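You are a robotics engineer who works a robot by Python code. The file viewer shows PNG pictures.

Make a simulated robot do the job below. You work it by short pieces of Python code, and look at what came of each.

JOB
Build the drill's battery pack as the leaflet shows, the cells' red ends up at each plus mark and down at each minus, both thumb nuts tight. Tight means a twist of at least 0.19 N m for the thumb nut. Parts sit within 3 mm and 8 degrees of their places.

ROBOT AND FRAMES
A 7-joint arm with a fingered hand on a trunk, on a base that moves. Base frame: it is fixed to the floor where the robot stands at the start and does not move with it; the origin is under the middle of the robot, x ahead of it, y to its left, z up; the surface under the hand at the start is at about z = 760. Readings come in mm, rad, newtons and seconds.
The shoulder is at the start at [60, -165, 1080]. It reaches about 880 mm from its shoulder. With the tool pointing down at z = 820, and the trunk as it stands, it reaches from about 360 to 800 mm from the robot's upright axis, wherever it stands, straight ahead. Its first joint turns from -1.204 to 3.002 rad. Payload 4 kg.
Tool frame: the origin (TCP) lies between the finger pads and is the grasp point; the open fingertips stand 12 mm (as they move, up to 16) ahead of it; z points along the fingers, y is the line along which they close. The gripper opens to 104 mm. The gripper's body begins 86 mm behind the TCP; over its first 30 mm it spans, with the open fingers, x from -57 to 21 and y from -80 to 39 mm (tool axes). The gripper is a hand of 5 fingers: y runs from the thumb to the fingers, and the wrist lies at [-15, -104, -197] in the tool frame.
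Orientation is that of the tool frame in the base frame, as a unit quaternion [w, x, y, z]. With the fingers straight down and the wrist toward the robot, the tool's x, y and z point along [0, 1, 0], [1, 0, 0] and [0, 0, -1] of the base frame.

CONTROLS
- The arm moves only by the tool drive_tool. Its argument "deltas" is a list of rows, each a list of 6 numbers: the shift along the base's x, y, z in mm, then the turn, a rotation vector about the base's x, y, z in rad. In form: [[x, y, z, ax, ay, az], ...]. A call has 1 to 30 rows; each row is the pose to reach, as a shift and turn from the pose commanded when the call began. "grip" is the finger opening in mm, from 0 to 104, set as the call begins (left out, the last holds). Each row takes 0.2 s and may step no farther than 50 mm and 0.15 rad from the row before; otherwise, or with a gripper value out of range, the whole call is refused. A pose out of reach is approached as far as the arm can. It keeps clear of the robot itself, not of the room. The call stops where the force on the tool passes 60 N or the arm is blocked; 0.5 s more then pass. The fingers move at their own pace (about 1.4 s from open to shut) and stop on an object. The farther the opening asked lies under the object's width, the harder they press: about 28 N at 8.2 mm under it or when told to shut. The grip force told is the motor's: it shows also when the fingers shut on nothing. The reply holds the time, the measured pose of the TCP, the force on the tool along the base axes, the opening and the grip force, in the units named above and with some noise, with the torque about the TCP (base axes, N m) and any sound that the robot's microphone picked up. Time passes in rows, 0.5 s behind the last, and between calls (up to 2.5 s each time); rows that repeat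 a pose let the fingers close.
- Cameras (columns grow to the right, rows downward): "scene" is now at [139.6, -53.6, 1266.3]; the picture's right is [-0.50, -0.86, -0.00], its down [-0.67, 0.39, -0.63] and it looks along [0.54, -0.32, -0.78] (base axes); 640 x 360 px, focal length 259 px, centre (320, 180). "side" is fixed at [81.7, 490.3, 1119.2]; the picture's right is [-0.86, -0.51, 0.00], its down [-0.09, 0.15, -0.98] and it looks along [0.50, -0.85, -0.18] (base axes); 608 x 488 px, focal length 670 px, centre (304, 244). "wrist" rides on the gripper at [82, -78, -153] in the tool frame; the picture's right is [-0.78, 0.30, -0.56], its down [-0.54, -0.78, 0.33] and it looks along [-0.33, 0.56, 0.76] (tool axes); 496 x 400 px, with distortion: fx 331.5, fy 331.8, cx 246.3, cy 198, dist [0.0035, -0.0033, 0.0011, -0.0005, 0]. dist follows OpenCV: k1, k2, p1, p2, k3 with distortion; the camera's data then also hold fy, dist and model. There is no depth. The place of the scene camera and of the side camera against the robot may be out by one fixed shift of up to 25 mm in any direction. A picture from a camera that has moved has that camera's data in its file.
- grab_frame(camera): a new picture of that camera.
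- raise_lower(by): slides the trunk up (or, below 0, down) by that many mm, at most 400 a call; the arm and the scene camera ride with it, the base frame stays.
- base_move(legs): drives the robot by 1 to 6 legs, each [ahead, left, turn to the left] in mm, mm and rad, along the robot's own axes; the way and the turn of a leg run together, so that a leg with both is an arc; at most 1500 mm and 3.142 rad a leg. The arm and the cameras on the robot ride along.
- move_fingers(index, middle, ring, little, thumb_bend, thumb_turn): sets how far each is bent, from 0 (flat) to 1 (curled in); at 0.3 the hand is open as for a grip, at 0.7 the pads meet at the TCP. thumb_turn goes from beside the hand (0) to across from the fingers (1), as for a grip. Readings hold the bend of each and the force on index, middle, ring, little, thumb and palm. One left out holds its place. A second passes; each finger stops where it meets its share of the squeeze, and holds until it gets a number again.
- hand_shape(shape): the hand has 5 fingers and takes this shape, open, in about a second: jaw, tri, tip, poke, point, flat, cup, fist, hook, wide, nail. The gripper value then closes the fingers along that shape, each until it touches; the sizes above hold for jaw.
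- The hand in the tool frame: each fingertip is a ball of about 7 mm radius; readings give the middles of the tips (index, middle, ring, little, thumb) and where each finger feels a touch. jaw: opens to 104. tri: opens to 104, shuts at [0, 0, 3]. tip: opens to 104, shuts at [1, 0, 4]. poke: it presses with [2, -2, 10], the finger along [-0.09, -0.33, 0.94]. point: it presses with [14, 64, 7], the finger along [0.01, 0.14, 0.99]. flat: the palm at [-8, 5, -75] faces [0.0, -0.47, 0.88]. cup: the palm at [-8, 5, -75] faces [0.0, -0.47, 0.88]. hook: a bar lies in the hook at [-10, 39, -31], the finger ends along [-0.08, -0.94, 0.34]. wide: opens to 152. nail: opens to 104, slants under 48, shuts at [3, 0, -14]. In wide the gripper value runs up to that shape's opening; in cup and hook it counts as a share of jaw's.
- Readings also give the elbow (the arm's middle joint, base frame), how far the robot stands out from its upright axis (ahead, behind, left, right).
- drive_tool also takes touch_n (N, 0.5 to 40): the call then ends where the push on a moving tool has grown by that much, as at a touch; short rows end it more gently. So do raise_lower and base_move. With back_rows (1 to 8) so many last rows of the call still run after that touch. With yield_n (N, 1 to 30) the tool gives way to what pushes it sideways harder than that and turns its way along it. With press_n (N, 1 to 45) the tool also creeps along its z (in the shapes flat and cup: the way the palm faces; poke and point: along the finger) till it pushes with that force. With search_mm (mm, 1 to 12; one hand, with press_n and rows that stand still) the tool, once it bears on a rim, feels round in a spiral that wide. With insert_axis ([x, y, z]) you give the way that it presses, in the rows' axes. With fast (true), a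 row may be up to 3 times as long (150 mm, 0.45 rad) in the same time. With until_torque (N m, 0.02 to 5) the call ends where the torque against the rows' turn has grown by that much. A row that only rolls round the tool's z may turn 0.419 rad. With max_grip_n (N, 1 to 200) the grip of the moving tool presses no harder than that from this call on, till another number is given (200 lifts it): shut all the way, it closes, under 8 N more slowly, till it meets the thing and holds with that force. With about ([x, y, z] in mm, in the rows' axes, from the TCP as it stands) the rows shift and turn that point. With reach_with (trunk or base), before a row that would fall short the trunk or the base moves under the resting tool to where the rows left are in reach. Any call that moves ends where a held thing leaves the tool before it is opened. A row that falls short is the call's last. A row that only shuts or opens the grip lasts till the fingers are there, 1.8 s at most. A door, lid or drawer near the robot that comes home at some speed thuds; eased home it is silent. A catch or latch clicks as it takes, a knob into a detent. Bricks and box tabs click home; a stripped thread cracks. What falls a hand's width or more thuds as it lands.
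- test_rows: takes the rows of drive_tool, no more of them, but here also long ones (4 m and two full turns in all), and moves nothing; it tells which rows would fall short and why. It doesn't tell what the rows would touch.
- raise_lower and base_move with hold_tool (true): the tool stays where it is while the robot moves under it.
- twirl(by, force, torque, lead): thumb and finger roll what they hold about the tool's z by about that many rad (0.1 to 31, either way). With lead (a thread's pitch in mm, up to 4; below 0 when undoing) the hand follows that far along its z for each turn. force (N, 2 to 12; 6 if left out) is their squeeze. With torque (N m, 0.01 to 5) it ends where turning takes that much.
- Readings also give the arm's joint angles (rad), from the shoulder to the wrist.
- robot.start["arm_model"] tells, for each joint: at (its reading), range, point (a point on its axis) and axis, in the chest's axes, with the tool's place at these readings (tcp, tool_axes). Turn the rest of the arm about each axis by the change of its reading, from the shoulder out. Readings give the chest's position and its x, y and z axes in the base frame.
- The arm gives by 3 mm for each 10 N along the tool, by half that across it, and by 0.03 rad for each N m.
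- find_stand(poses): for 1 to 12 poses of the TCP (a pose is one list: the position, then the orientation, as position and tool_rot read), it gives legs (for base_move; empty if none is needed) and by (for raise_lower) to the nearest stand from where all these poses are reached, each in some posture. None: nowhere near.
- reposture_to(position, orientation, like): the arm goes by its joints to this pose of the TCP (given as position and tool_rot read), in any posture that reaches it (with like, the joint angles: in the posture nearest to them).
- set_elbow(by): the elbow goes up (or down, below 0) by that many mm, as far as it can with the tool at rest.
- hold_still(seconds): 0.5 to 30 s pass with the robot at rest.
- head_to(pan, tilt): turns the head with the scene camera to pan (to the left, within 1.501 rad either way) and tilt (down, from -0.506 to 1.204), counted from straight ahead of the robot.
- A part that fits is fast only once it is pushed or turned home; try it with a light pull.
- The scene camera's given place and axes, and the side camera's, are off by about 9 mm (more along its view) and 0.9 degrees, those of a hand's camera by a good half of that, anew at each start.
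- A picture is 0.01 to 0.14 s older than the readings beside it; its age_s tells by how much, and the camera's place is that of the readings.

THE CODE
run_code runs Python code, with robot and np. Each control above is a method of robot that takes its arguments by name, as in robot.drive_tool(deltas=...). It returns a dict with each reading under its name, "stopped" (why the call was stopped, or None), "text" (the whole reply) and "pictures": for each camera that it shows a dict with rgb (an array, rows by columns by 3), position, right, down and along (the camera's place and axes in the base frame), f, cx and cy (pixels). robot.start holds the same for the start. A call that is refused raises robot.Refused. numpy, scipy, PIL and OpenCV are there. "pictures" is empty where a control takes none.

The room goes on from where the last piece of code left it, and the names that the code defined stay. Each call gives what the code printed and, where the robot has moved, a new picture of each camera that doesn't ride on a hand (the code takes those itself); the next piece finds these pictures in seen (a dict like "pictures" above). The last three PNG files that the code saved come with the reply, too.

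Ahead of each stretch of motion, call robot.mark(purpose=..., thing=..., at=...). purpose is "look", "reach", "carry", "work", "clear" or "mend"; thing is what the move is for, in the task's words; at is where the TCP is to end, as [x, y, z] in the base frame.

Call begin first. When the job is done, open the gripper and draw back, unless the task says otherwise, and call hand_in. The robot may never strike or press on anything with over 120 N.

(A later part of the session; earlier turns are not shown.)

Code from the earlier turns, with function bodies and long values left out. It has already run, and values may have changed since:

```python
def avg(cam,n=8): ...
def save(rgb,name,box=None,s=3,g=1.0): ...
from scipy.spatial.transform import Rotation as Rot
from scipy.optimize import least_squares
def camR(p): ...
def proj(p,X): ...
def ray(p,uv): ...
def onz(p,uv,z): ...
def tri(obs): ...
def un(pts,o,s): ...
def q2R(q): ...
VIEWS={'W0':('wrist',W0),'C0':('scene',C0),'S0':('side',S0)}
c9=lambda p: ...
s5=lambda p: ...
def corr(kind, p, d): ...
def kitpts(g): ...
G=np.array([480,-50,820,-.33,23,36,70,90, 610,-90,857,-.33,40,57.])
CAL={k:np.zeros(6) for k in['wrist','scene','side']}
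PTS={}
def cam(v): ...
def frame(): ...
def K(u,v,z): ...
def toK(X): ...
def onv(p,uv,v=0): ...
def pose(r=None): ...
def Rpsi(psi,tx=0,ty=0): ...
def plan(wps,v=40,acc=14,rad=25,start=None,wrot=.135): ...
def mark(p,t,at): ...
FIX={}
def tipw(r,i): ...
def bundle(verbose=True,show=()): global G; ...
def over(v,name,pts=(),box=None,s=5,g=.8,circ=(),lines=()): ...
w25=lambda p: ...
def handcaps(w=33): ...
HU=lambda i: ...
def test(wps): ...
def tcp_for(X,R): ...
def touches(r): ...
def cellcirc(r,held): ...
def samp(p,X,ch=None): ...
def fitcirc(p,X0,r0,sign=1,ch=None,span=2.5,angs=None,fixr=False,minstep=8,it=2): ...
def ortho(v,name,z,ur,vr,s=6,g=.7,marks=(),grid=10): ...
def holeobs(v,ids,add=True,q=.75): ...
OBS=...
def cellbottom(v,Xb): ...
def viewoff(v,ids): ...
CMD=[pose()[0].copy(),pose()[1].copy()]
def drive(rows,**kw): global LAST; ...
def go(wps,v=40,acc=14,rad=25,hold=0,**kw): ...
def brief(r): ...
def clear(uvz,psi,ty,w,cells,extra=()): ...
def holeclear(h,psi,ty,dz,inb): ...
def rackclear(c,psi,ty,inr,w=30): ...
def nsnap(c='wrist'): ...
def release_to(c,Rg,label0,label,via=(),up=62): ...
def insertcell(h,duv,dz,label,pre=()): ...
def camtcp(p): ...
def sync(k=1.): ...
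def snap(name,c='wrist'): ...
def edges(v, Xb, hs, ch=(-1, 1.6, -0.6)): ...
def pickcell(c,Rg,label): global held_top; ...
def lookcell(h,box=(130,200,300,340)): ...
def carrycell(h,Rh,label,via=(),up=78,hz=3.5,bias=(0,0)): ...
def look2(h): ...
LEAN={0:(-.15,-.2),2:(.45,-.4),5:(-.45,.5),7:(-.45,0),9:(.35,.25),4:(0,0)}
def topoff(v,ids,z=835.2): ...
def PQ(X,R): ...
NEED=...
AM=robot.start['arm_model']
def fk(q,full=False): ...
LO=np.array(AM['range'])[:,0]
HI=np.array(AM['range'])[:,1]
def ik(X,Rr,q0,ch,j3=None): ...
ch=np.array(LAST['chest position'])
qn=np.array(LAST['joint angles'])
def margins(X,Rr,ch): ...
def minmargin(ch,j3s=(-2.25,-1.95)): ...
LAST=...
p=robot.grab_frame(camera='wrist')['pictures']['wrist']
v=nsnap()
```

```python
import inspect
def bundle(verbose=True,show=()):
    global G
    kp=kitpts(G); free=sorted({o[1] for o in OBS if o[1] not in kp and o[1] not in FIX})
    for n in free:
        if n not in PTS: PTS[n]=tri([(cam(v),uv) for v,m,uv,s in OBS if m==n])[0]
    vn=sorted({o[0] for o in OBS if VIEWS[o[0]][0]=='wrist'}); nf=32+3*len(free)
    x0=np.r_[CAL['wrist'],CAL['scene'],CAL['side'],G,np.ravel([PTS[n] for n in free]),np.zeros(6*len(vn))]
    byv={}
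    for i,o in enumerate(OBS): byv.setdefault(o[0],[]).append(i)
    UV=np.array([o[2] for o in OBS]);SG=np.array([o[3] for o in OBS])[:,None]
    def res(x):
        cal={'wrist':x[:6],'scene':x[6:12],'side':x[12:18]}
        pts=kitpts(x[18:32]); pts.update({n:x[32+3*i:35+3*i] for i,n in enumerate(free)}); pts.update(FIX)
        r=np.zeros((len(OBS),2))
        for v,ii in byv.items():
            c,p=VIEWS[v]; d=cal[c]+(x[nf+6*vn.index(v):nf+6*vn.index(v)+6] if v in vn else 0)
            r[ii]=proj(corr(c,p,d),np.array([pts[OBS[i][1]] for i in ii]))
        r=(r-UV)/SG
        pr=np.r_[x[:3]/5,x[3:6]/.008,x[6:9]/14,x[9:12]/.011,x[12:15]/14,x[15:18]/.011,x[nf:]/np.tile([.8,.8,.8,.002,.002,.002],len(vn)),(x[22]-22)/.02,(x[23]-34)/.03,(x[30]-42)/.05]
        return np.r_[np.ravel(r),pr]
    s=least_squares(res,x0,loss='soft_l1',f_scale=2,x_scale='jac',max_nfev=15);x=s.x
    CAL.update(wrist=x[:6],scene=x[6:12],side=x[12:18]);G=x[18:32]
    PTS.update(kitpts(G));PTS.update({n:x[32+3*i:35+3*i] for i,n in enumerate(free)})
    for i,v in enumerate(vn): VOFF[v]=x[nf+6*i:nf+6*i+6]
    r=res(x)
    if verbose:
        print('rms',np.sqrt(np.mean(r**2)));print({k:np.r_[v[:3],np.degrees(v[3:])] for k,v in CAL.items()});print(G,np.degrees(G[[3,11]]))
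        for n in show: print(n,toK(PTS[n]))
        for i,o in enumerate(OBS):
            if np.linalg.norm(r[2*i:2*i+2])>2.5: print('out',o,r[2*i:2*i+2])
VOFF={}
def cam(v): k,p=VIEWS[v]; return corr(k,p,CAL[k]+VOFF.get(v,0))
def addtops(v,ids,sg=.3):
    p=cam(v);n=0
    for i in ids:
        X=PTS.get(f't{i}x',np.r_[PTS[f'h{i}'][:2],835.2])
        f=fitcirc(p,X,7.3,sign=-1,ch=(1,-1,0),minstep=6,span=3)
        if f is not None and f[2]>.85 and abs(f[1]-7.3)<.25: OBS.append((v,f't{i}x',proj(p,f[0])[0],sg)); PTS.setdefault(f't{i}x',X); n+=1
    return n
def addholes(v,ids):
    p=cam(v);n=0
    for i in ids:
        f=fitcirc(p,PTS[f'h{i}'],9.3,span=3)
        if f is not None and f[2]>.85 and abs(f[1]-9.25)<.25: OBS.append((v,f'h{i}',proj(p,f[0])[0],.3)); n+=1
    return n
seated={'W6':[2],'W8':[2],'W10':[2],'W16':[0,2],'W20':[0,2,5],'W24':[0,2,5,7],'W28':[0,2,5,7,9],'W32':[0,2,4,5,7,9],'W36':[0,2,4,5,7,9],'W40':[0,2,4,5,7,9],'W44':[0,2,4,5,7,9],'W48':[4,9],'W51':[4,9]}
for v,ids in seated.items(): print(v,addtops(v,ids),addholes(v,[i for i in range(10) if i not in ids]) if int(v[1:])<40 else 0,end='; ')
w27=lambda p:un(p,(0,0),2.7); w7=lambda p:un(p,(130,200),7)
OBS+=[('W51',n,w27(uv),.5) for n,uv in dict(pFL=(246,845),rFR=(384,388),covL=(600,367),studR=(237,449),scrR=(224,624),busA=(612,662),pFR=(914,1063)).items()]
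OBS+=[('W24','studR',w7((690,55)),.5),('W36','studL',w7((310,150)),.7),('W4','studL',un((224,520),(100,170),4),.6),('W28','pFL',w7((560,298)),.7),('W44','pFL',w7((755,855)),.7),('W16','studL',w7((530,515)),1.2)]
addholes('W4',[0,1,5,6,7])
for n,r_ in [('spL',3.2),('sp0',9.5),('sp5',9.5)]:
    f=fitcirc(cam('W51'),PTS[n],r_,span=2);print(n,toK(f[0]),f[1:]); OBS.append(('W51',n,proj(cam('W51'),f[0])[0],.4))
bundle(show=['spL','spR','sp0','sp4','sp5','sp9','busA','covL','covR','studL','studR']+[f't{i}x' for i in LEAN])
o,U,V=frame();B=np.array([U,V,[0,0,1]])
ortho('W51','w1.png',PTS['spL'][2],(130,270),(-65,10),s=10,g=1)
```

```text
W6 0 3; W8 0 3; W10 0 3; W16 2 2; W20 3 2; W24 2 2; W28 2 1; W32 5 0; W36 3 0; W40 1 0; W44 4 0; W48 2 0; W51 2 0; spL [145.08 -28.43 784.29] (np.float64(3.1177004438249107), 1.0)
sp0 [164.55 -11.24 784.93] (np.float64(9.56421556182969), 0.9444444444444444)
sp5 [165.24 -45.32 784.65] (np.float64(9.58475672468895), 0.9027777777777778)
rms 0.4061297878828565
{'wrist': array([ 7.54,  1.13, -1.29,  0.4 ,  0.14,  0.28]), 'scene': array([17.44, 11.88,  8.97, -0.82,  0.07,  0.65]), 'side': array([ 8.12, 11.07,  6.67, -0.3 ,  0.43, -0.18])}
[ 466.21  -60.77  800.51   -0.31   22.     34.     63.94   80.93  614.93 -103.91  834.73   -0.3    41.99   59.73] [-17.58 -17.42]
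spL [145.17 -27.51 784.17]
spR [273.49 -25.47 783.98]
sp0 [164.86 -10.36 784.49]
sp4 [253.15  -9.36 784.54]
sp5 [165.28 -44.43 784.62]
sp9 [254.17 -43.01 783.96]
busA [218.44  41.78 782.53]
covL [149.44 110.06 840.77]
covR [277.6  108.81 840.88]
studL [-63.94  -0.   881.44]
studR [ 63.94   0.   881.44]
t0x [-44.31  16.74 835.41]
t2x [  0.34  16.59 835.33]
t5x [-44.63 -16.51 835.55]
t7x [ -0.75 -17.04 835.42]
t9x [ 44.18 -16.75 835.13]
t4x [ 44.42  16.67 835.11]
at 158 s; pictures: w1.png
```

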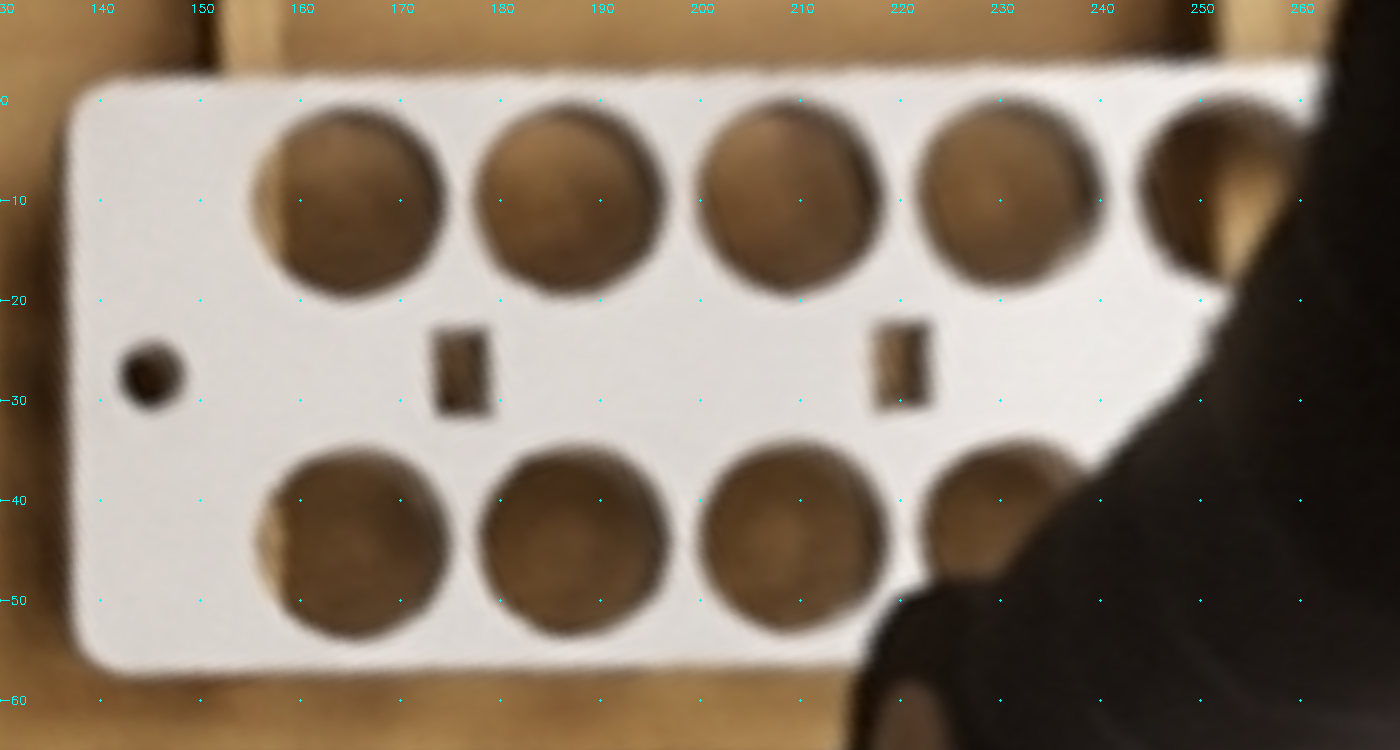

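```python
_drive=drive
def drive(rows,check=True,**kw):
    rows=np.array(rows,float)
    if check and np.abs(rows).max()>8 or np.abs(rows[:,3:]).max()>.1:
        t=robot.test_rows(deltas=rows.tolist())['text']
        assert t.startswith('every row'),t[:400]
    r=_drive(rows,**kw)
    assert 'out of reach' not in r['text']
    return r
def glide(wps,last=6,v=36,acc=11,**kw):
    # ends with a slow straight descent of `last` mm
    w=list(wps); X,Rr=w[-1][:2]; w[-1]=(np.array(X)+[0,0,last],Rr)
    rows=list(plan(w,v,acc,start=tuple(CMD))); rows+=[rows[-1]-[0,0,last*f,0,0,0] for f in(.42,.75,.95,1)]
    return drive(rows,**kw)
CMD[0]=CMD[0]+camR(VIEWS['W51'][1])@VOFF['W51'][:3]*.7
Xg=K(209.1,-26.1,785.7);Rg=Rpsi(0.8)
mark('reach','spacer',Xg)
r=glide([(Xg+[0,0,55],Rg,35),(Xg,Rg)],last=8,grip=76)
print(r['fingertips'])
v=nsnap();s=nsnap('side');print(v,s)
def tipsc(r,ids=(0,1,4)): return [(CMD[0]+CMD[1]@np.array(r['fingertips'][i]),7,1) for i in ids]
over(v,'w.png',[PTS[n] for n in['spL','sp0','sp5','pFL','busA']],None,2.5,g=.8,circ=tipsc(r))
over(s,'s1.png',[PTS[n] for n in['spL','spR']],(330,310,460,420),9,g=.7,circ=tipsc(r))
```

```text
t 160.5 K [208.31 -26.31 784.8 ] psi 0.7 tilt [0. 0.] F [-0.59  0.55  0.3 ] w 76.9 g 0.1 ff [0.0, 0.0, 0.0, 0.0, 0.1, 0.0]
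    meas-cmd (u,v,z) [-0.79 -0.21 -0.9 ] rot [-0.   -0.   -0.14]
[[9.0, 45.4, 3.7], [-9.1, 44.2, 3.9], [-25.0, -7.5, -55.1], [-35.5, -7.3, -61.1], [0.0, -46.0, 3.0]]
W52 S53
at 161 s; pictures: scene, side, w.png, s1.png
```

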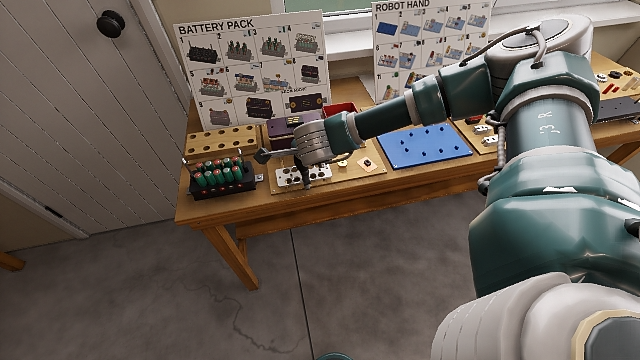

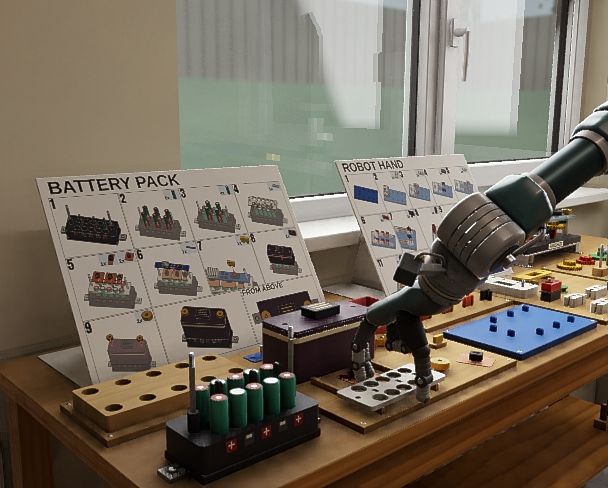

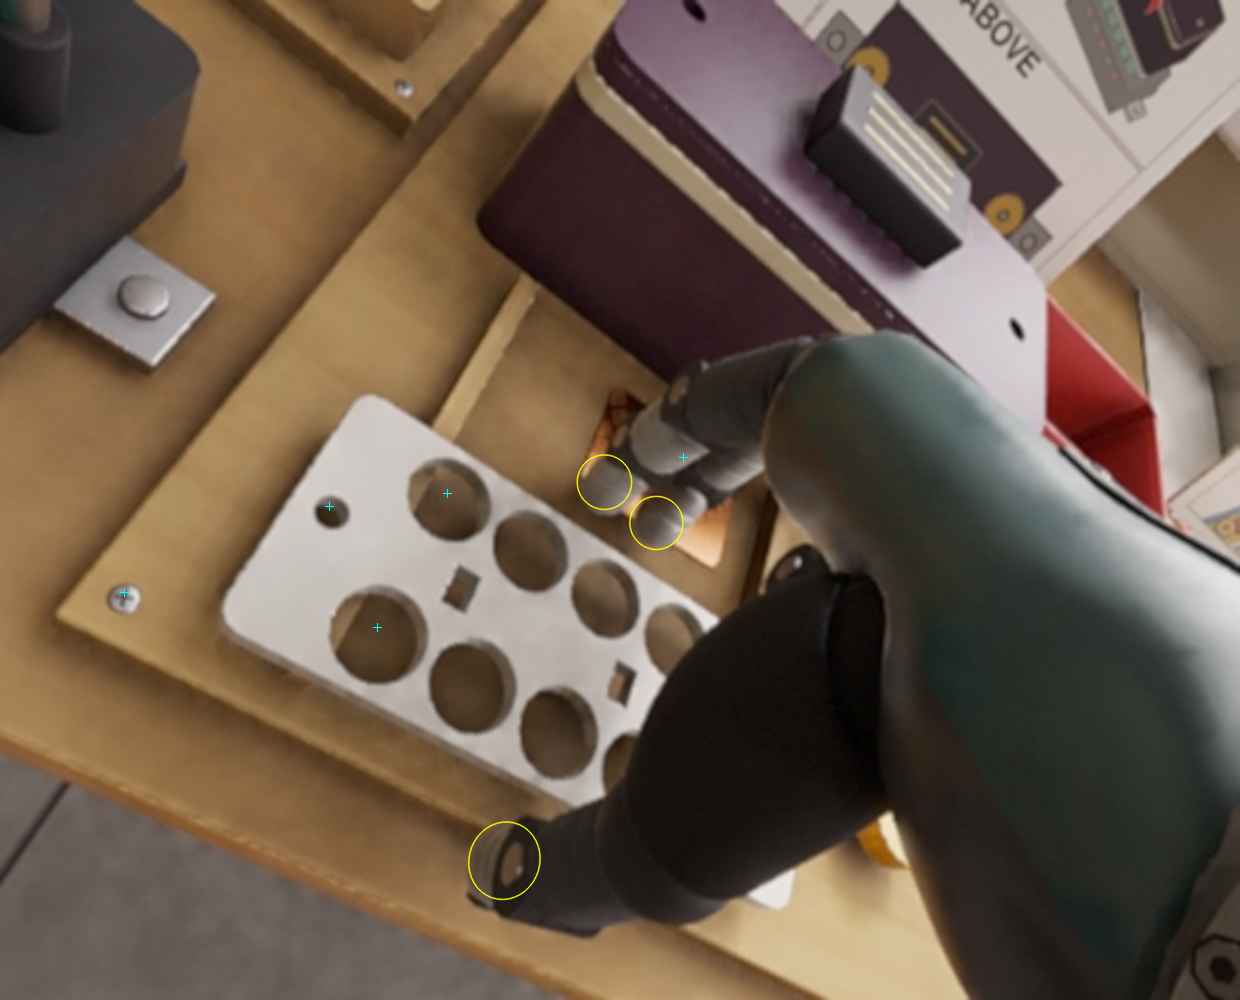

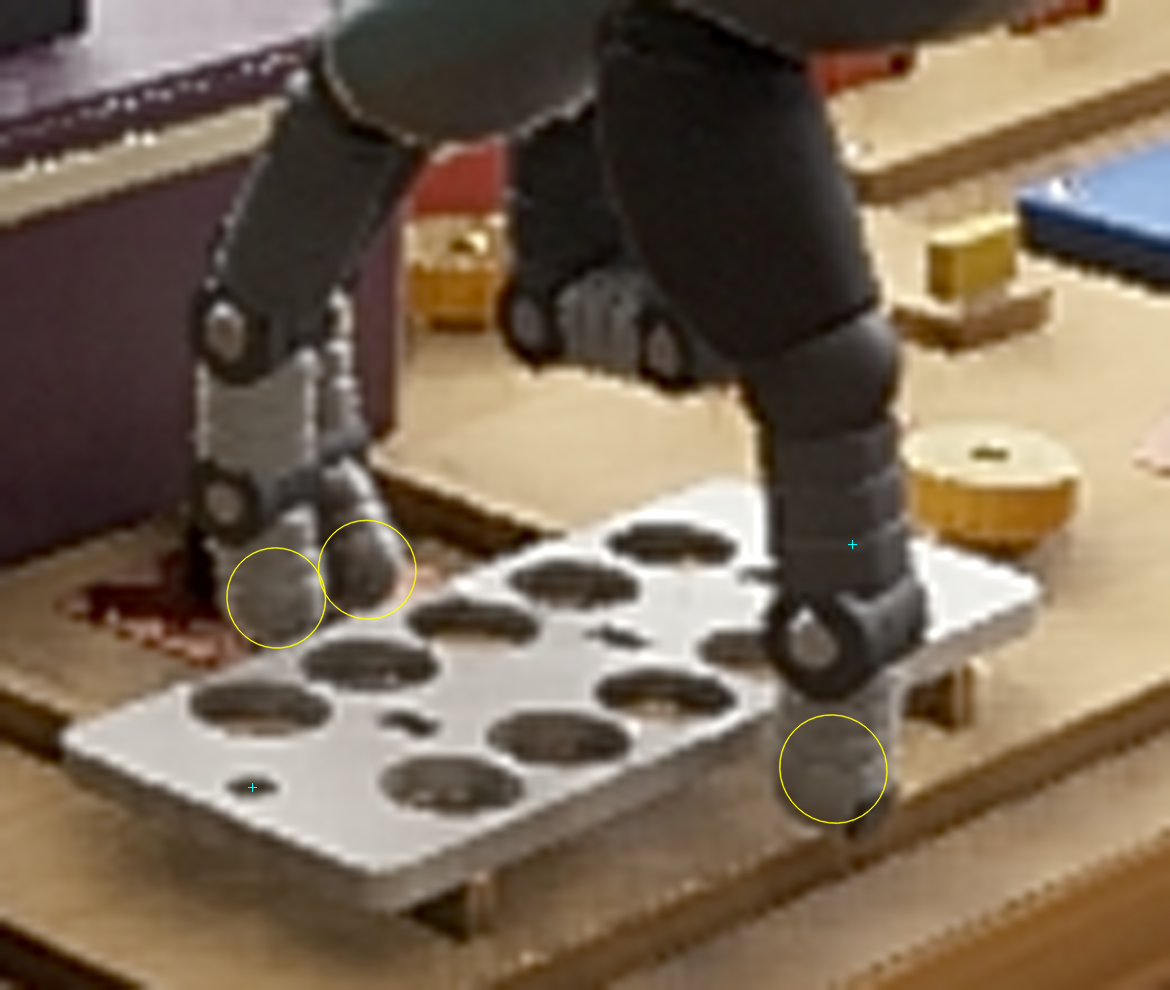

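```python
r=drive([[0]*6],grip=0,max_grip_n=15);print(r['fingertips'])
v=nsnap()
def fitplate(v,X0,yaw0,feats,z=None,verbose=True,sign=1):
    # feats: (u,v,r) in plate axes; gives centre and yaw (deg, against the kit) on the plane z
    p=cam(v);E=[];L=[]
    c,s_=np.cos(np.radians(yaw0)),np.sin(np.radians(yaw0))
    for a,b,r_ in feats:
        X=X0+U*(a*c-b*s_)+V*(a*s_+b*c); f=fitcirc(p,X,r_,span=2.2 if r_<5 else 2.5,sign=sign)
        if f is not None and f[2]>.7 and abs(f[1]-r_)<.5: E.append(toK(f[0])[:2]);L.append((a,b))
    E=np.array(E);L=np.array(L,float)
    if len(E)<2: print('few',E,L); return None
    def res(x):
        c,s_=np.cos(x[2]),np.sin(x[2]); return (x[:2]+x[3]*L@np.array([[c,s_],[-s_,c]])-E).ravel()
    s=least_squares(res,np.r_[toK(X0)[:2],np.radians(yaw0),1]);x=s.x
    if verbose: print(v,'n',len(E),'centre',x[:2],'yaw %.2f'%np.degrees(x[2]),'scale %.4f'%x[3],'rms %.2f'%np.sqrt(np.mean(s.fun**2)),'first',L[0],E[0])
    return x,E,L
SPF=[(-64,0,3.2)]+[(*HU(i),9.6) for i in range(10)]
fitplate('W52',K(209.1,-26.6,784.3),.8,SPF);x,E,L=fitplate(v,K(209.1,-26.6,784.3),.8,SPF)
T=touches(r); assert len(T)==3
P,R=CMD; sp_t=R.T@(K(x[0],x[1],784.3)-P); sp_yaw=np.degrees(x[2])-0.8; print(sp_t,sp_yaw)
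Rh=Rpsi(-sp_yaw); Xh=K(0,0,881.5+4+4)-Rh@sp_t
mark('carry','spacer',Xh-[0,0,64])
r=glide([(P+[0,0,122],R,45),(Xh+[0,0,18],Rh,12),(Xh,Rh)],v=34,acc=10);print(r['fingertips'])
v=nsnap();s=nsnap('side');c=nsnap('scene');print(v,s,c)
x,E,L=fitplate(v,K(0,0,889.5),0,SPF)
def spc(X,yaw,feats=SPF):
    c,s_=np.cos(np.radians(yaw)),np.sin(np.radians(yaw)); return [(X+U*(a*c-b*s_)+V*(a*s_+b*c),r_) for a,b,r_ in feats]
over(v,'w.png',[PTS['studL'],PTS['studR']],None,2.7,g=.8,circ=spc(K(0,0,889.5),0))
over(s,'s1.png',[PTS['studL'],PTS['studR']],(160,290,330,400),8,g=.7,circ=spc(K(0,0,889.5),0,SPF+[(64,0,3.2)]))
```

```text
t 162.1 K [208.28 -26.21 784.7 ] psi 0.7 tilt [0. 0.] F [ 0.71  0.75 -0.4 ] w 52.8 g 15.3 ff [6.1, 5.3, 0.1, 0.1, 11.5, 0.0]
    mean force: [0.16, 0.04, 0.14]
    touch: [[9.6, 26.1, 4.2], [-9.2, 26.6, 4.0], -, -, [0.0, -33.8, 2.7]]
    meas-cmd (u,v,z) [-0.82 -0.11 -1.  ] rot [-0.   -0.   -0.14]
[[9.4, 31.6, 4.8], [-8.5, 30.7, 4.9], [-25.0, -6.9, -57.7], [-35.5, -8.2, -63.8], [-0.1, -38.2, 2.9]]
W52 n 7 centre [210.52 -27.58] yaw 0.70 scale 1.0052 rms 0.02 first [-64.   0.] [146.23 -28.34]
W54 n 7 centre [210.79 -29.1 ] yaw 1.45 scale 1.0073 rms 0.04 first [-64.   0.] [146.32 -30.64]
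[-1.65 -3.02  1.4 ] 0.6521343572415623
t 166.0 K [ -2.08   3.   890.3 ] psi -0.4 tilt [-0.02  0.16] F [-0.32 -0.31  0.  ] w 51.5 g 14.9 ff [7.8, 7.1, 0.1, 0.1, 14.8, 0.0]
    touch: [[9.7, 25.5, 4.6], [-9.2, 26.2, 4.2], -, -, [2.2, -33.4, 3.6]]
    meas-cmd (u,v,z) [-0.46 -0.03 -0.6 ] rot [-0.03 -0.16  0.26]
[[8.7, 30.1, 4.0], [-9.0, 29.6, 3.5], [-24.8, -4.2, -65.3], [-37.1, -5.5, -71.6], [1.5, -38.2, 4.1]]
W55 S56 C57
W55 n 7 centre [-1.81  0.52] yaw -0.99 scale 1.0062 rms 0.06 first [-64.   0.] [-66.28   1.53]
at 166 s; pictures: scene, side, w.png, s1.png
```

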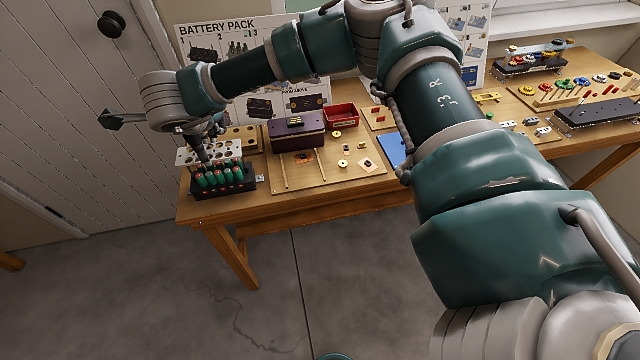

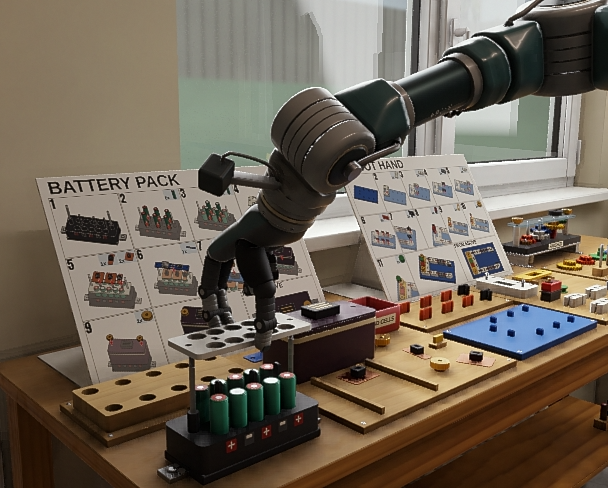

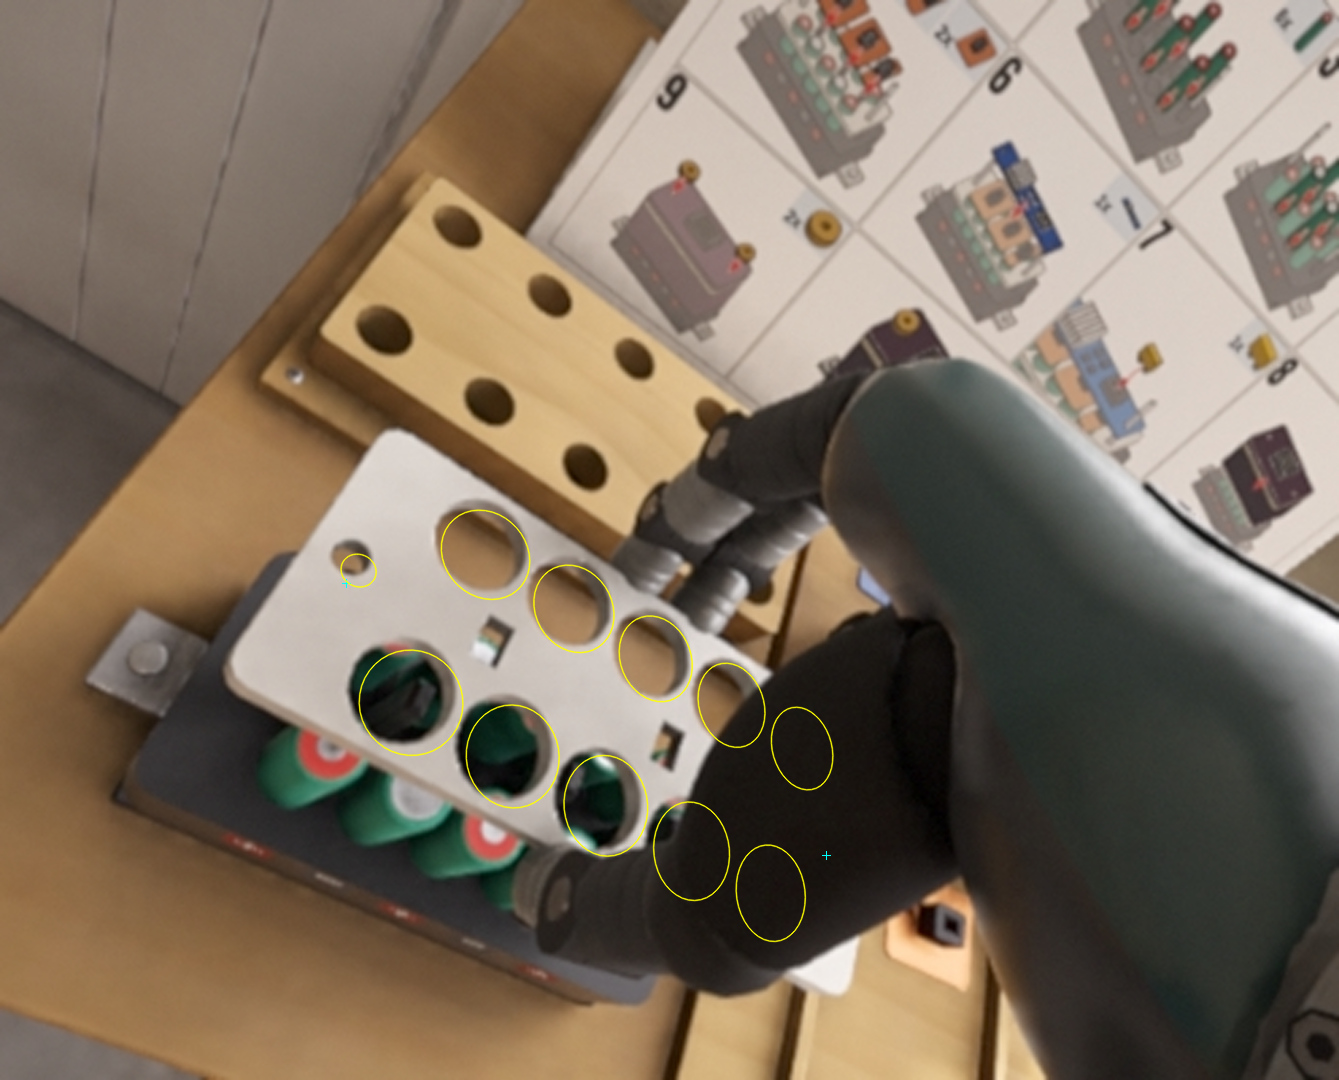

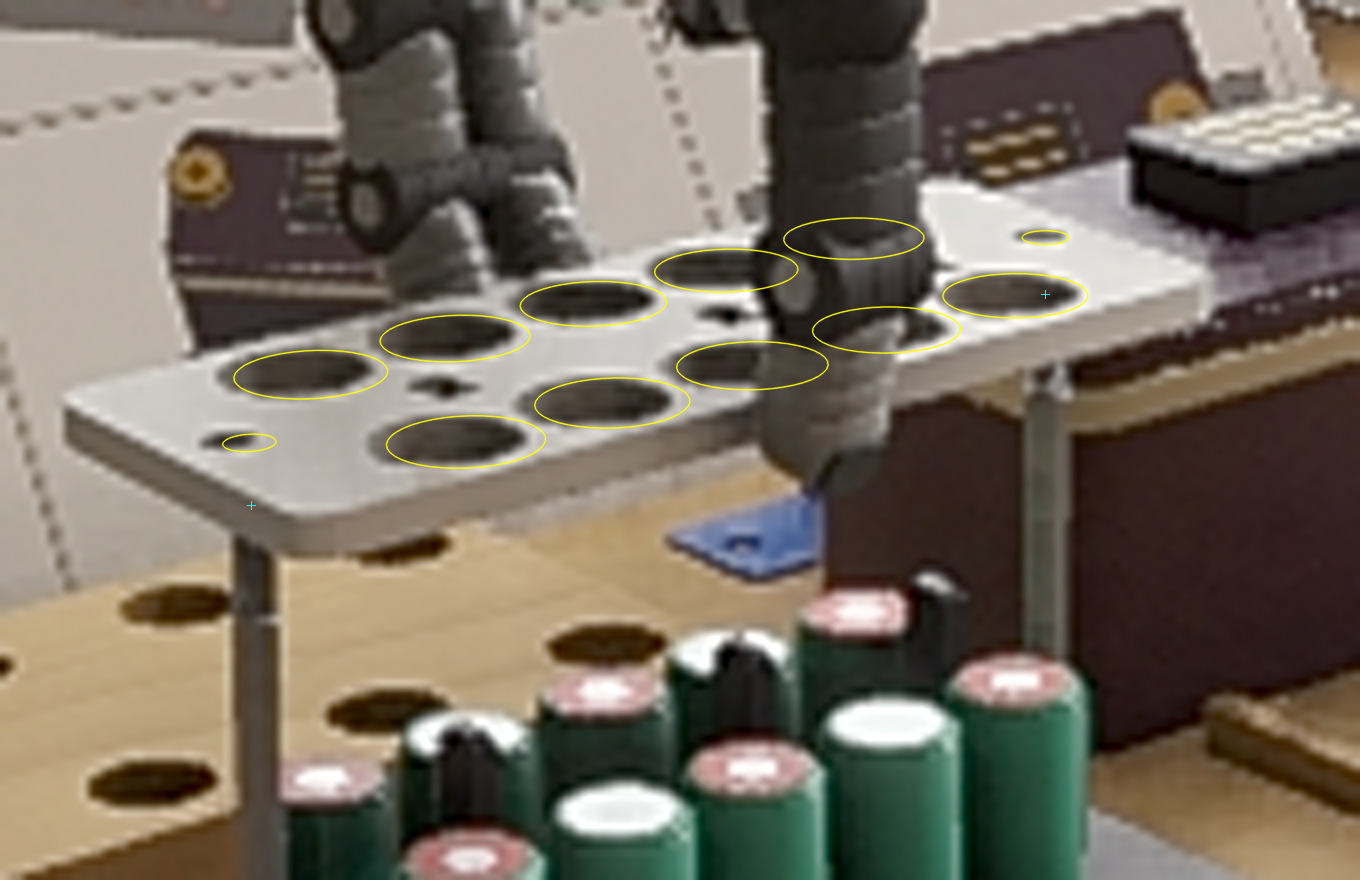

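```python
def refine_view(v,obs,verbose=True):
    k,p=VIEWS[v]; X=np.array([PTS[n] if isinstance(n,str) else n for n,uv,s in obs]);UV=np.array([o[1] for o in obs]);SG=np.array([o[2] for o in obs])[:,None]
    f=lambda d:np.r_[((proj(corr(k,p,CAL[k]+d),X)-UV)/SG).ravel(),d/np.array([1,1,1,.002,.002,.002])]
    s=least_squares(f,np.zeros(6),x_scale=[1,1,1,.003,.003,.003],loss='soft_l1',f_scale=2);VOFF[v]=s.x
    if verbose: print(v,'view shift',B@camR(p)@s.x[:3],'rot',np.degrees(B@camR(p)@s.x[3:]),'res',np.round(np.linalg.norm(s.fun[:-6].reshape(-1,2),axis=1),1))
def fitpose(obs,x0,prior=(50,50,3,.03,.03,.3)):
    # obs: (view, point in part axes, uv, sigma); pose = (u,v,z, rotvec in kit axes)
    x0=np.array(x0,float);cs={v:cam(v) for v,*_ in obs}
    W=lambda x,L:K(0,0,0)+(x[:3]+Rot.from_rotvec(x[3:]).apply(L))@B
    f=lambda x:np.r_[np.ravel([(proj(cs[v],W(x,np.array(L,float)))[0]-uv)/s for v,L,uv,s in obs]),(x-x0)/np.array(prior)]
    s=least_squares(f,x0,x_scale=[1,1,1,.01,.01,.01],loss='soft_l1',f_scale=2);x=s.x
    print('pose',x[:3],'rot',np.degrees(x[3:]),'res',np.round(np.linalg.norm(s.fun[:-6].reshape(-1,2),axis=1),1),'sd',np.sqrt(np.diag(np.linalg.inv(s.jac.T@s.jac)))*[1,1,1,57,57,57])
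    return x,(lambda L:W(x,np.array(L,float)))
# rack holes as landmarks
for zt in (788,790,792,794):
    print(zt,[ (lambda f:None if f is None else np.round(np.r_[B[:2]@(f[0]-PTS[f'c{i}']),f[1],f[2]],2).tolist())(fitcirc(cam('W51'),np.r_[PTS[f'c{i}'][:2],zt],9.6,span=3)) for i in(4,8,9)])
def rackobs(v,zt=791):
    out=[]
    for i in range(10):
        X=PTS.get(f'k{i}',np.r_[PTS[f'c{i}'][:2],zt]); f=fitcirc(cam(v),X,9.6,span=3)
        if f is not None and f[2]>.8 and abs(f[1]-9.6)<.6: out.append((f'k{i}',proj(cam(v),f[0])[0],.35)); PTS.setdefault(f'k{i}',X)
    return out
for v in ['W48','W51','W55']+[k for k in VIEWS if k[0]=='W' and k!='Wt' and 17<int(k[1:])<44 and int(k[1:])%4==2]:
    ob=rackobs(v); print(v,[x[0] for x in ob],end='; '); OBS+=[(v,*x) for x in ob]
for i in range(10):
    X=PTS.get(f'k{i}')
    if X is not None:
        f=fitcirc(cam('S56'),X,9.6,span=3)
        if f is not None and f[2]>.35 and i in(0,1,5,6,7): OBS.append(('S56',f'k{i}',proj(cam('S56'),f[0])[0],.6))
ortho('W55','w1.png',791,(-110,110),(-50,200),s=5,g=.8,marks=[toK(PTS[f'c{i}']) for i in range(10)])
print([ (n,sum(o[1]==n for o in OBS)) for n in PTS if n[0]=='k'])
```

```text
788 [[-0.06, 2.18, 9.55, 0.78], [-0.59, 1.51, 9.66, 0.97], [-0.23, 1.46, 9.6, 0.89]]
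790 [[-0.25, 0.21, 9.47, 0.74], [-0.45, -0.05, 9.59, 0.97], [-0.4, -0.09, 9.53, 0.89]]
792 [[-0.4, -1.81, 9.41, 0.76], [-0.3, -1.59, 9.52, 0.99], [-0.56, -1.65, 9.46, 0.93]]
794 [[-0.53, -3.66, 9.35, 0.82], [-0.17, -3.16, 9.45, 0.97], [-0.74, -3.24, 9.38, 0.94]]
W48 ['k3', 'k4', 'k7', 'k8', 'k9']; W51 ['k3', 'k7', 'k8', 'k9']; W55 ['k0', 'k5', 'k6', 'k7']; W18 ['k1', 'k7']; W22 ['k2']; W26 []; W30 ['k1', 'k2', 'k7']; W34 ['k5', 'k9']; W38 ['k5', 'k6', 'k7', 'k8', 'k9']; W42 ['k1', 'k2', 'k7', 'k8', 'k9']; [('k3', 2), ('k4', 1), ('k7', 8), ('k8', 4), ('k9', 5), ('k0', 2), ('k5', 4), ('k6', 3), ('k1', 4), ('k2', 3)]
at 166 s; pictures: w1.png
```

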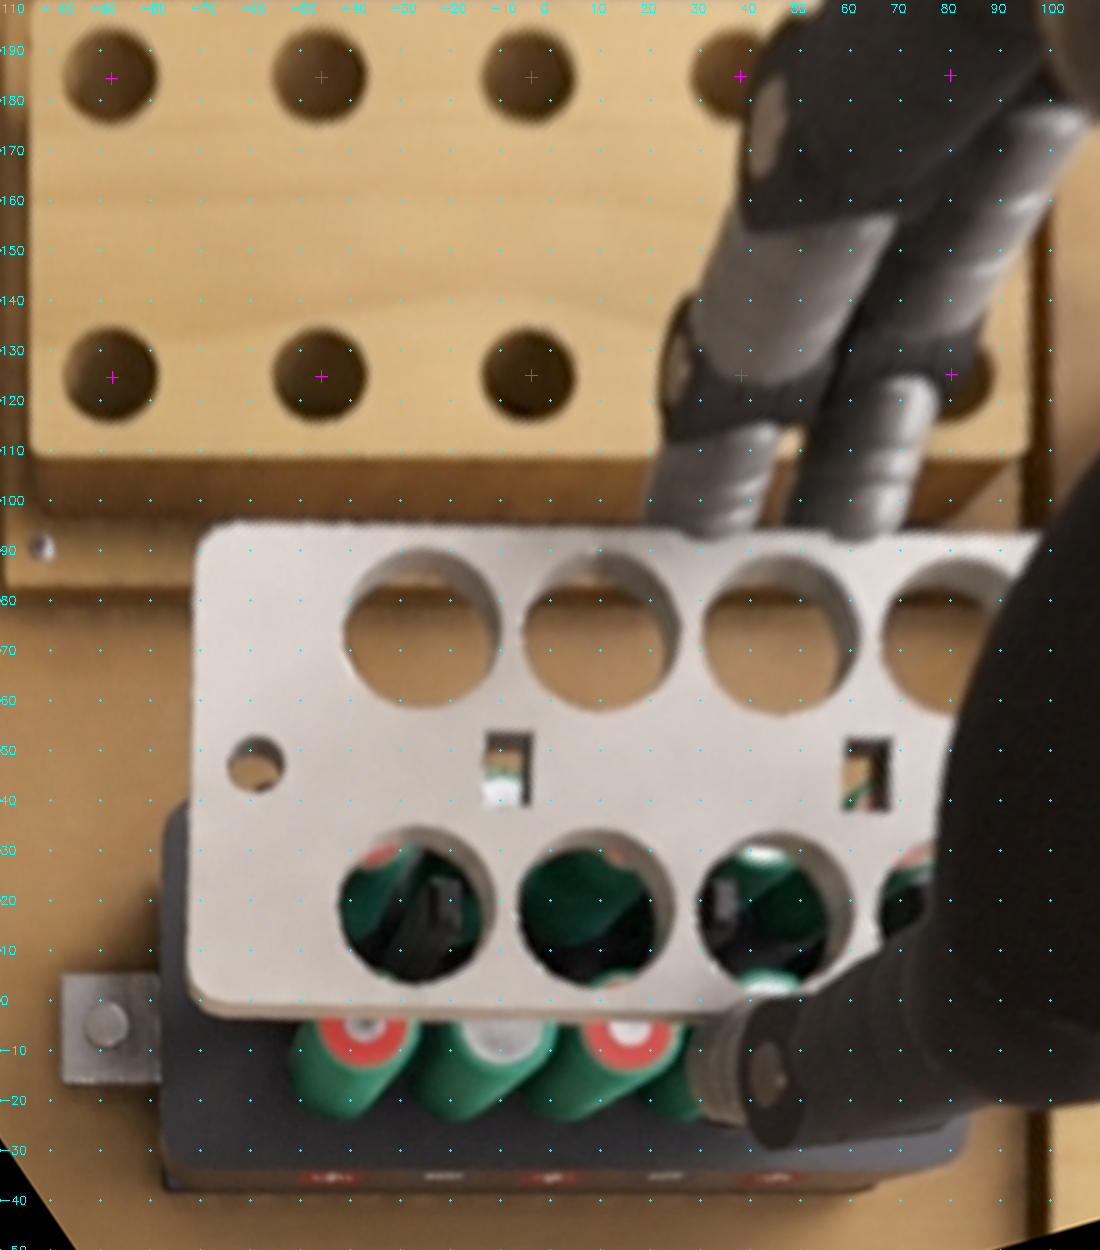

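```python
OBS[:]=[o for o in OBS if o[1]!='k4']; PTS.pop('k4',None)
OBS+=[('W55','rFL',w27((295,376)),.5),('W55','scrL',w27((148,657)),.5),('W6','scrL',un((12,505),(100,170),4),1.2),('W55','busA',w27((949,925)),.7),('S0','scrL',un((611,797),(50,310),5),.6)]
for i in (5,7):
    f=fitcirc(cam('W55'),PTS[f't{i}x'],7.3,sign=-1,ch=(1,-1,0),minstep=6,fixr=True,angs=G[3]+np.pi+np.linspace(-1.3,1.3,30));print(toK(f[0])-toK(PTS[f't{i}x']),f[2])
    OBS.append(('W55',f't{i}x',proj(cam('W55'),f[0])[0],.5))
w25=lambda p:un(p,(0,0),2.5)
OBS+=[('W52',n,w25(uv),.5) for n,uv in dict(pFL=(124,599),rFR=(403,87),scrR=(144,297),covL=(694,9),covR=(1017,329)).items()]
f=fitcirc(cam('W52'),PTS['spL'],3.2,span=2);OBS.append(('W52','spL',proj(cam('W52'),f[0])[0],.4))
bundle(show=['scrL','scrR','covL','covR','busA','k0','k5','k7','k9'])
o,U,V=frame();B=np.array([U,V,[0,0,1]])
print(B@camR(cam('W55'))@VOFF['W55'][:3],np.degrees(B@camR(cam('W55'))@VOFF['W55'][3:]))
def plateobs(v,X0,yaw,feats,q=.7,sg=.3,sign=1):
    p=cam(v);out=[];c,s_=np.cos(np.radians(yaw)),np.sin(np.radians(yaw))
    for a,b,r_ in feats:
        f=fitcirc(p,X0+U*(a*c-b*s_)+V*(a*s_+b*c),r_,span=2.2,sign=sign)
        if f is not None and f[2]>q and abs(f[1]-r_)<.6: out.append((v,(a,b,0),proj(p,f[0])[0],sg))
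    return out
ob=plateobs('W55',K(-1.8,.5,889.5),-1,SPF)
s8=lambda p:un(p,(160,290),8)
ob+=[('S56',L,s8(uv),.4) for L,uv in [((-64,0,0),(228,441)),((64,0,0),(1040,236)),((-44,17,0),(298,374)),((-44,-17,0),(447,442)),((-22,17,0),(445,338)),((-22,-17,0),(598,403)),((0,17,0),(587,303)),((44,-17,0),(1010,295))]]
x,Wp=fitpose(ob,[0,0,889.5,0,0,0])
print(toK(Wp((-64,0,-4))),toK(Wp((64,0,-4))))
over('S56','s1.png',[],(160,290,330,400),8,g=.7,circ=[(Wp((a,b,0)),r_) for a,b,r_ in SPF+[(64,0,3.2)]],lines=[[K(u+d*.8,-d*.6,z) for z in(830,881)] for u in(-64,64) for d in(-2.8,2.8)])
```

```text
[0.32 0.5  0.  ] 1.0
[0.24 0.53 0.  ] 1.0
rms 0.3867357483255343
{'wrist': array([ 7.3 ,  0.96, -1.14,  0.34,  0.17,  0.29]), 'scene': array([17.31, 11.78,  8.53, -0.84,  0.1 ,  0.67]), 'side': array([ 7.55, 11.16,  6.18, -0.3 ,  0.48, -0.16])}
[ 466.23  -60.74  800.34   -0.31   22.01   34.     63.98   80.97  614.93 -103.97  834.62   -0.3    41.99   59.74] [-17.63 -17.46]
scrL [-89.51   0.44 767.65]
scrR [ 90.3    0.53 767.15]
covL [149.74 110.27 840.49]
covR [277.78 108.94 841.1 ]
busA [218.72  42.08 781.91]
k0 [-88.11 184.83 789.72]
k5 [-88.09 125.16 789.43]
k7 [ -3.99 125.15 789.45]
k9 [ 80.01 125.16 789.66]
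[-0.3  -0.31 -0.09] [-0.05 -0.05 -0.  ]
pose [ -2.37  -0.36 890.05] rot [-0.11 -0.35 -1.14] res [1.4 0.4 0.2 0.3 0.4 0.3 0.7 0.5 0.2 1.  0.7 1.1 1.3 1.5 1.5] sd [0.08 0.12 0.17 0.36 0.2  0.15]
[-66.33   0.9  885.66] [ 61.64  -1.65 886.44]
at 166 s; pictures: s1.png
```

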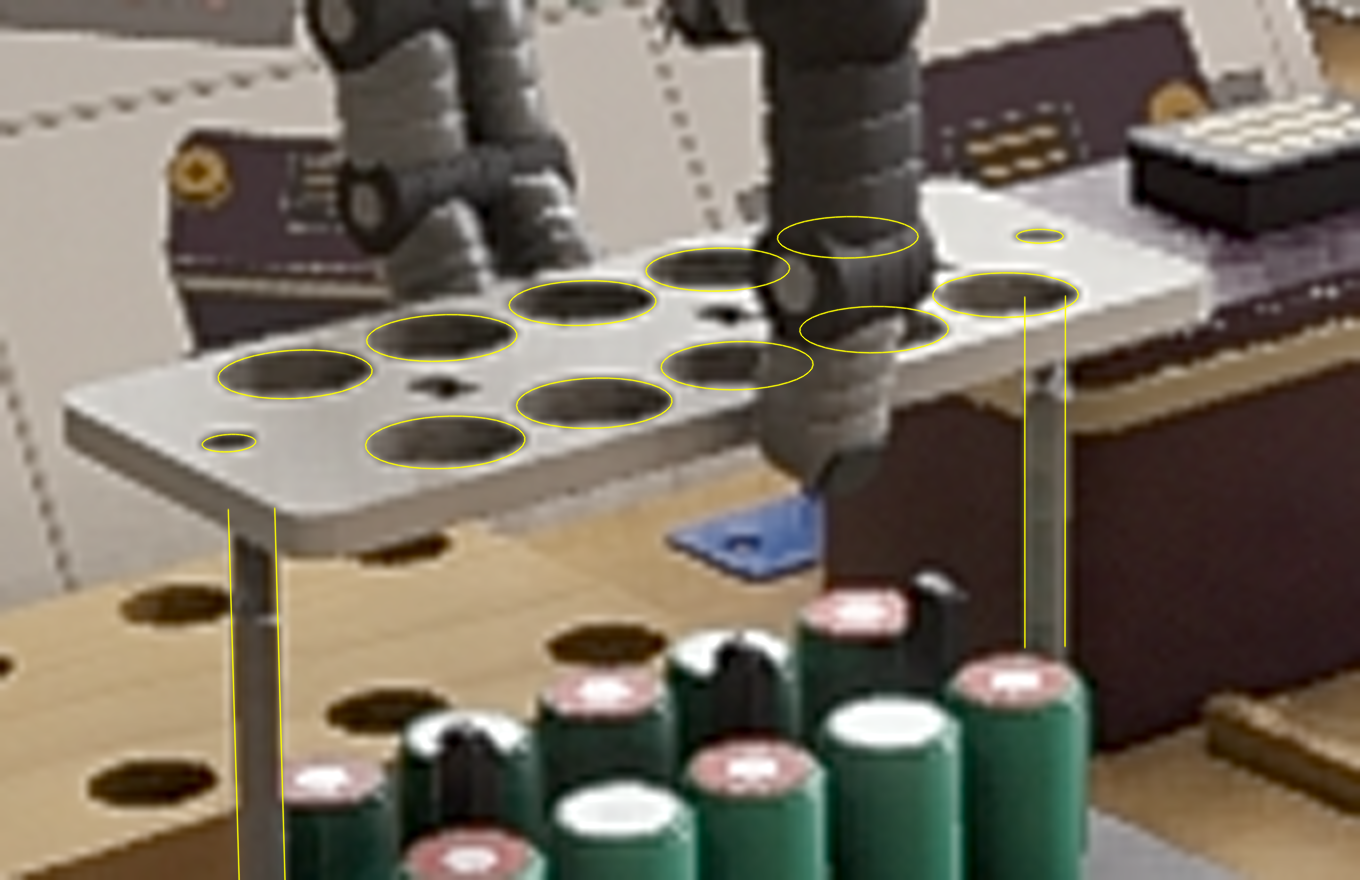

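```python
def corr_rows(dk,rot_deg,pivot,zs):
    # shift dk (kit axes) and turn (kit axes, deg) about pivot, then the descents zs
    rv=B.T@np.radians(rot_deg); Rr=Rot.from_rotvec(rv).as_matrix(); d=B.T@np.array(dk,float)+(Rr@(CMD[0]-pivot)+pivot-CMD[0])
    return [np.r_[d-[0,0,z],rv] for z in zs]
zs=[0.7,1.5,2.5,3.7,5,6.5,8.5,11.5,14.5,17,18.5,20,21.5,24]
r=drive(corr_rows((2.3,.35,0),(0.05,.25,1.12),Wp((0,0,0)),zs),touch_n=4);print(r['moment'])
def looksp(z):
    global v,s
    v=nsnap();s=nsnap('side')
    refine_view(v,rackobs(v)); return fitplate(v,K(0,0,z),0,SPF)
zt=(CMD[0]+CMD[1]@sp_t)[2]+.5;print(zt)
looksp(zt)
over(v,'w.png',[PTS['studL'],PTS['studR']],(60,130,330,380),4.5,g=.8,circ=spc(K(0,0,zt),0))
over(s,'s1.png',[PTS['studL'],PTS['studR']],(160,310,330,420),8,g=.7,circ=spc(K(0,0,zt),0,SPF+[(64,0,3.2)]))
```

```text
t 169.1 K [ -0.57   4.3  865.5 ] psi 0.4 tilt [0. 0.] F [-0.14 -1.2  -0.3 ] w 51.4 g 15.2 ff [7.8, 7.2, 0.0, 0.0, 15.5, 0.0]
    touch: [[8.5, 25.8, 4.0], [-9.0, 26.1, 3.5], -, -, [-0.6, -33.2, 3.1]]
    meas-cmd (u,v,z) [-1.23  0.91 -1.4 ] rot [-0.22  0.12 -0.13]
[0.05, 0.03, -0.05]
865.9898564281098
W58 view shift [-0.93  0.34  0.16] rot [0.03 0.04 0.05] res [0.1 0.4 0.2 0.2 0.2 0.1]
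W58 n 6 centre [0.71 0.07] yaw 0.38 scale 0.9995 rms 0.05 first [-44.  17.] [-43.41  16.85]
at 169 s; pictures: scene, side, w.png, s1.png
```

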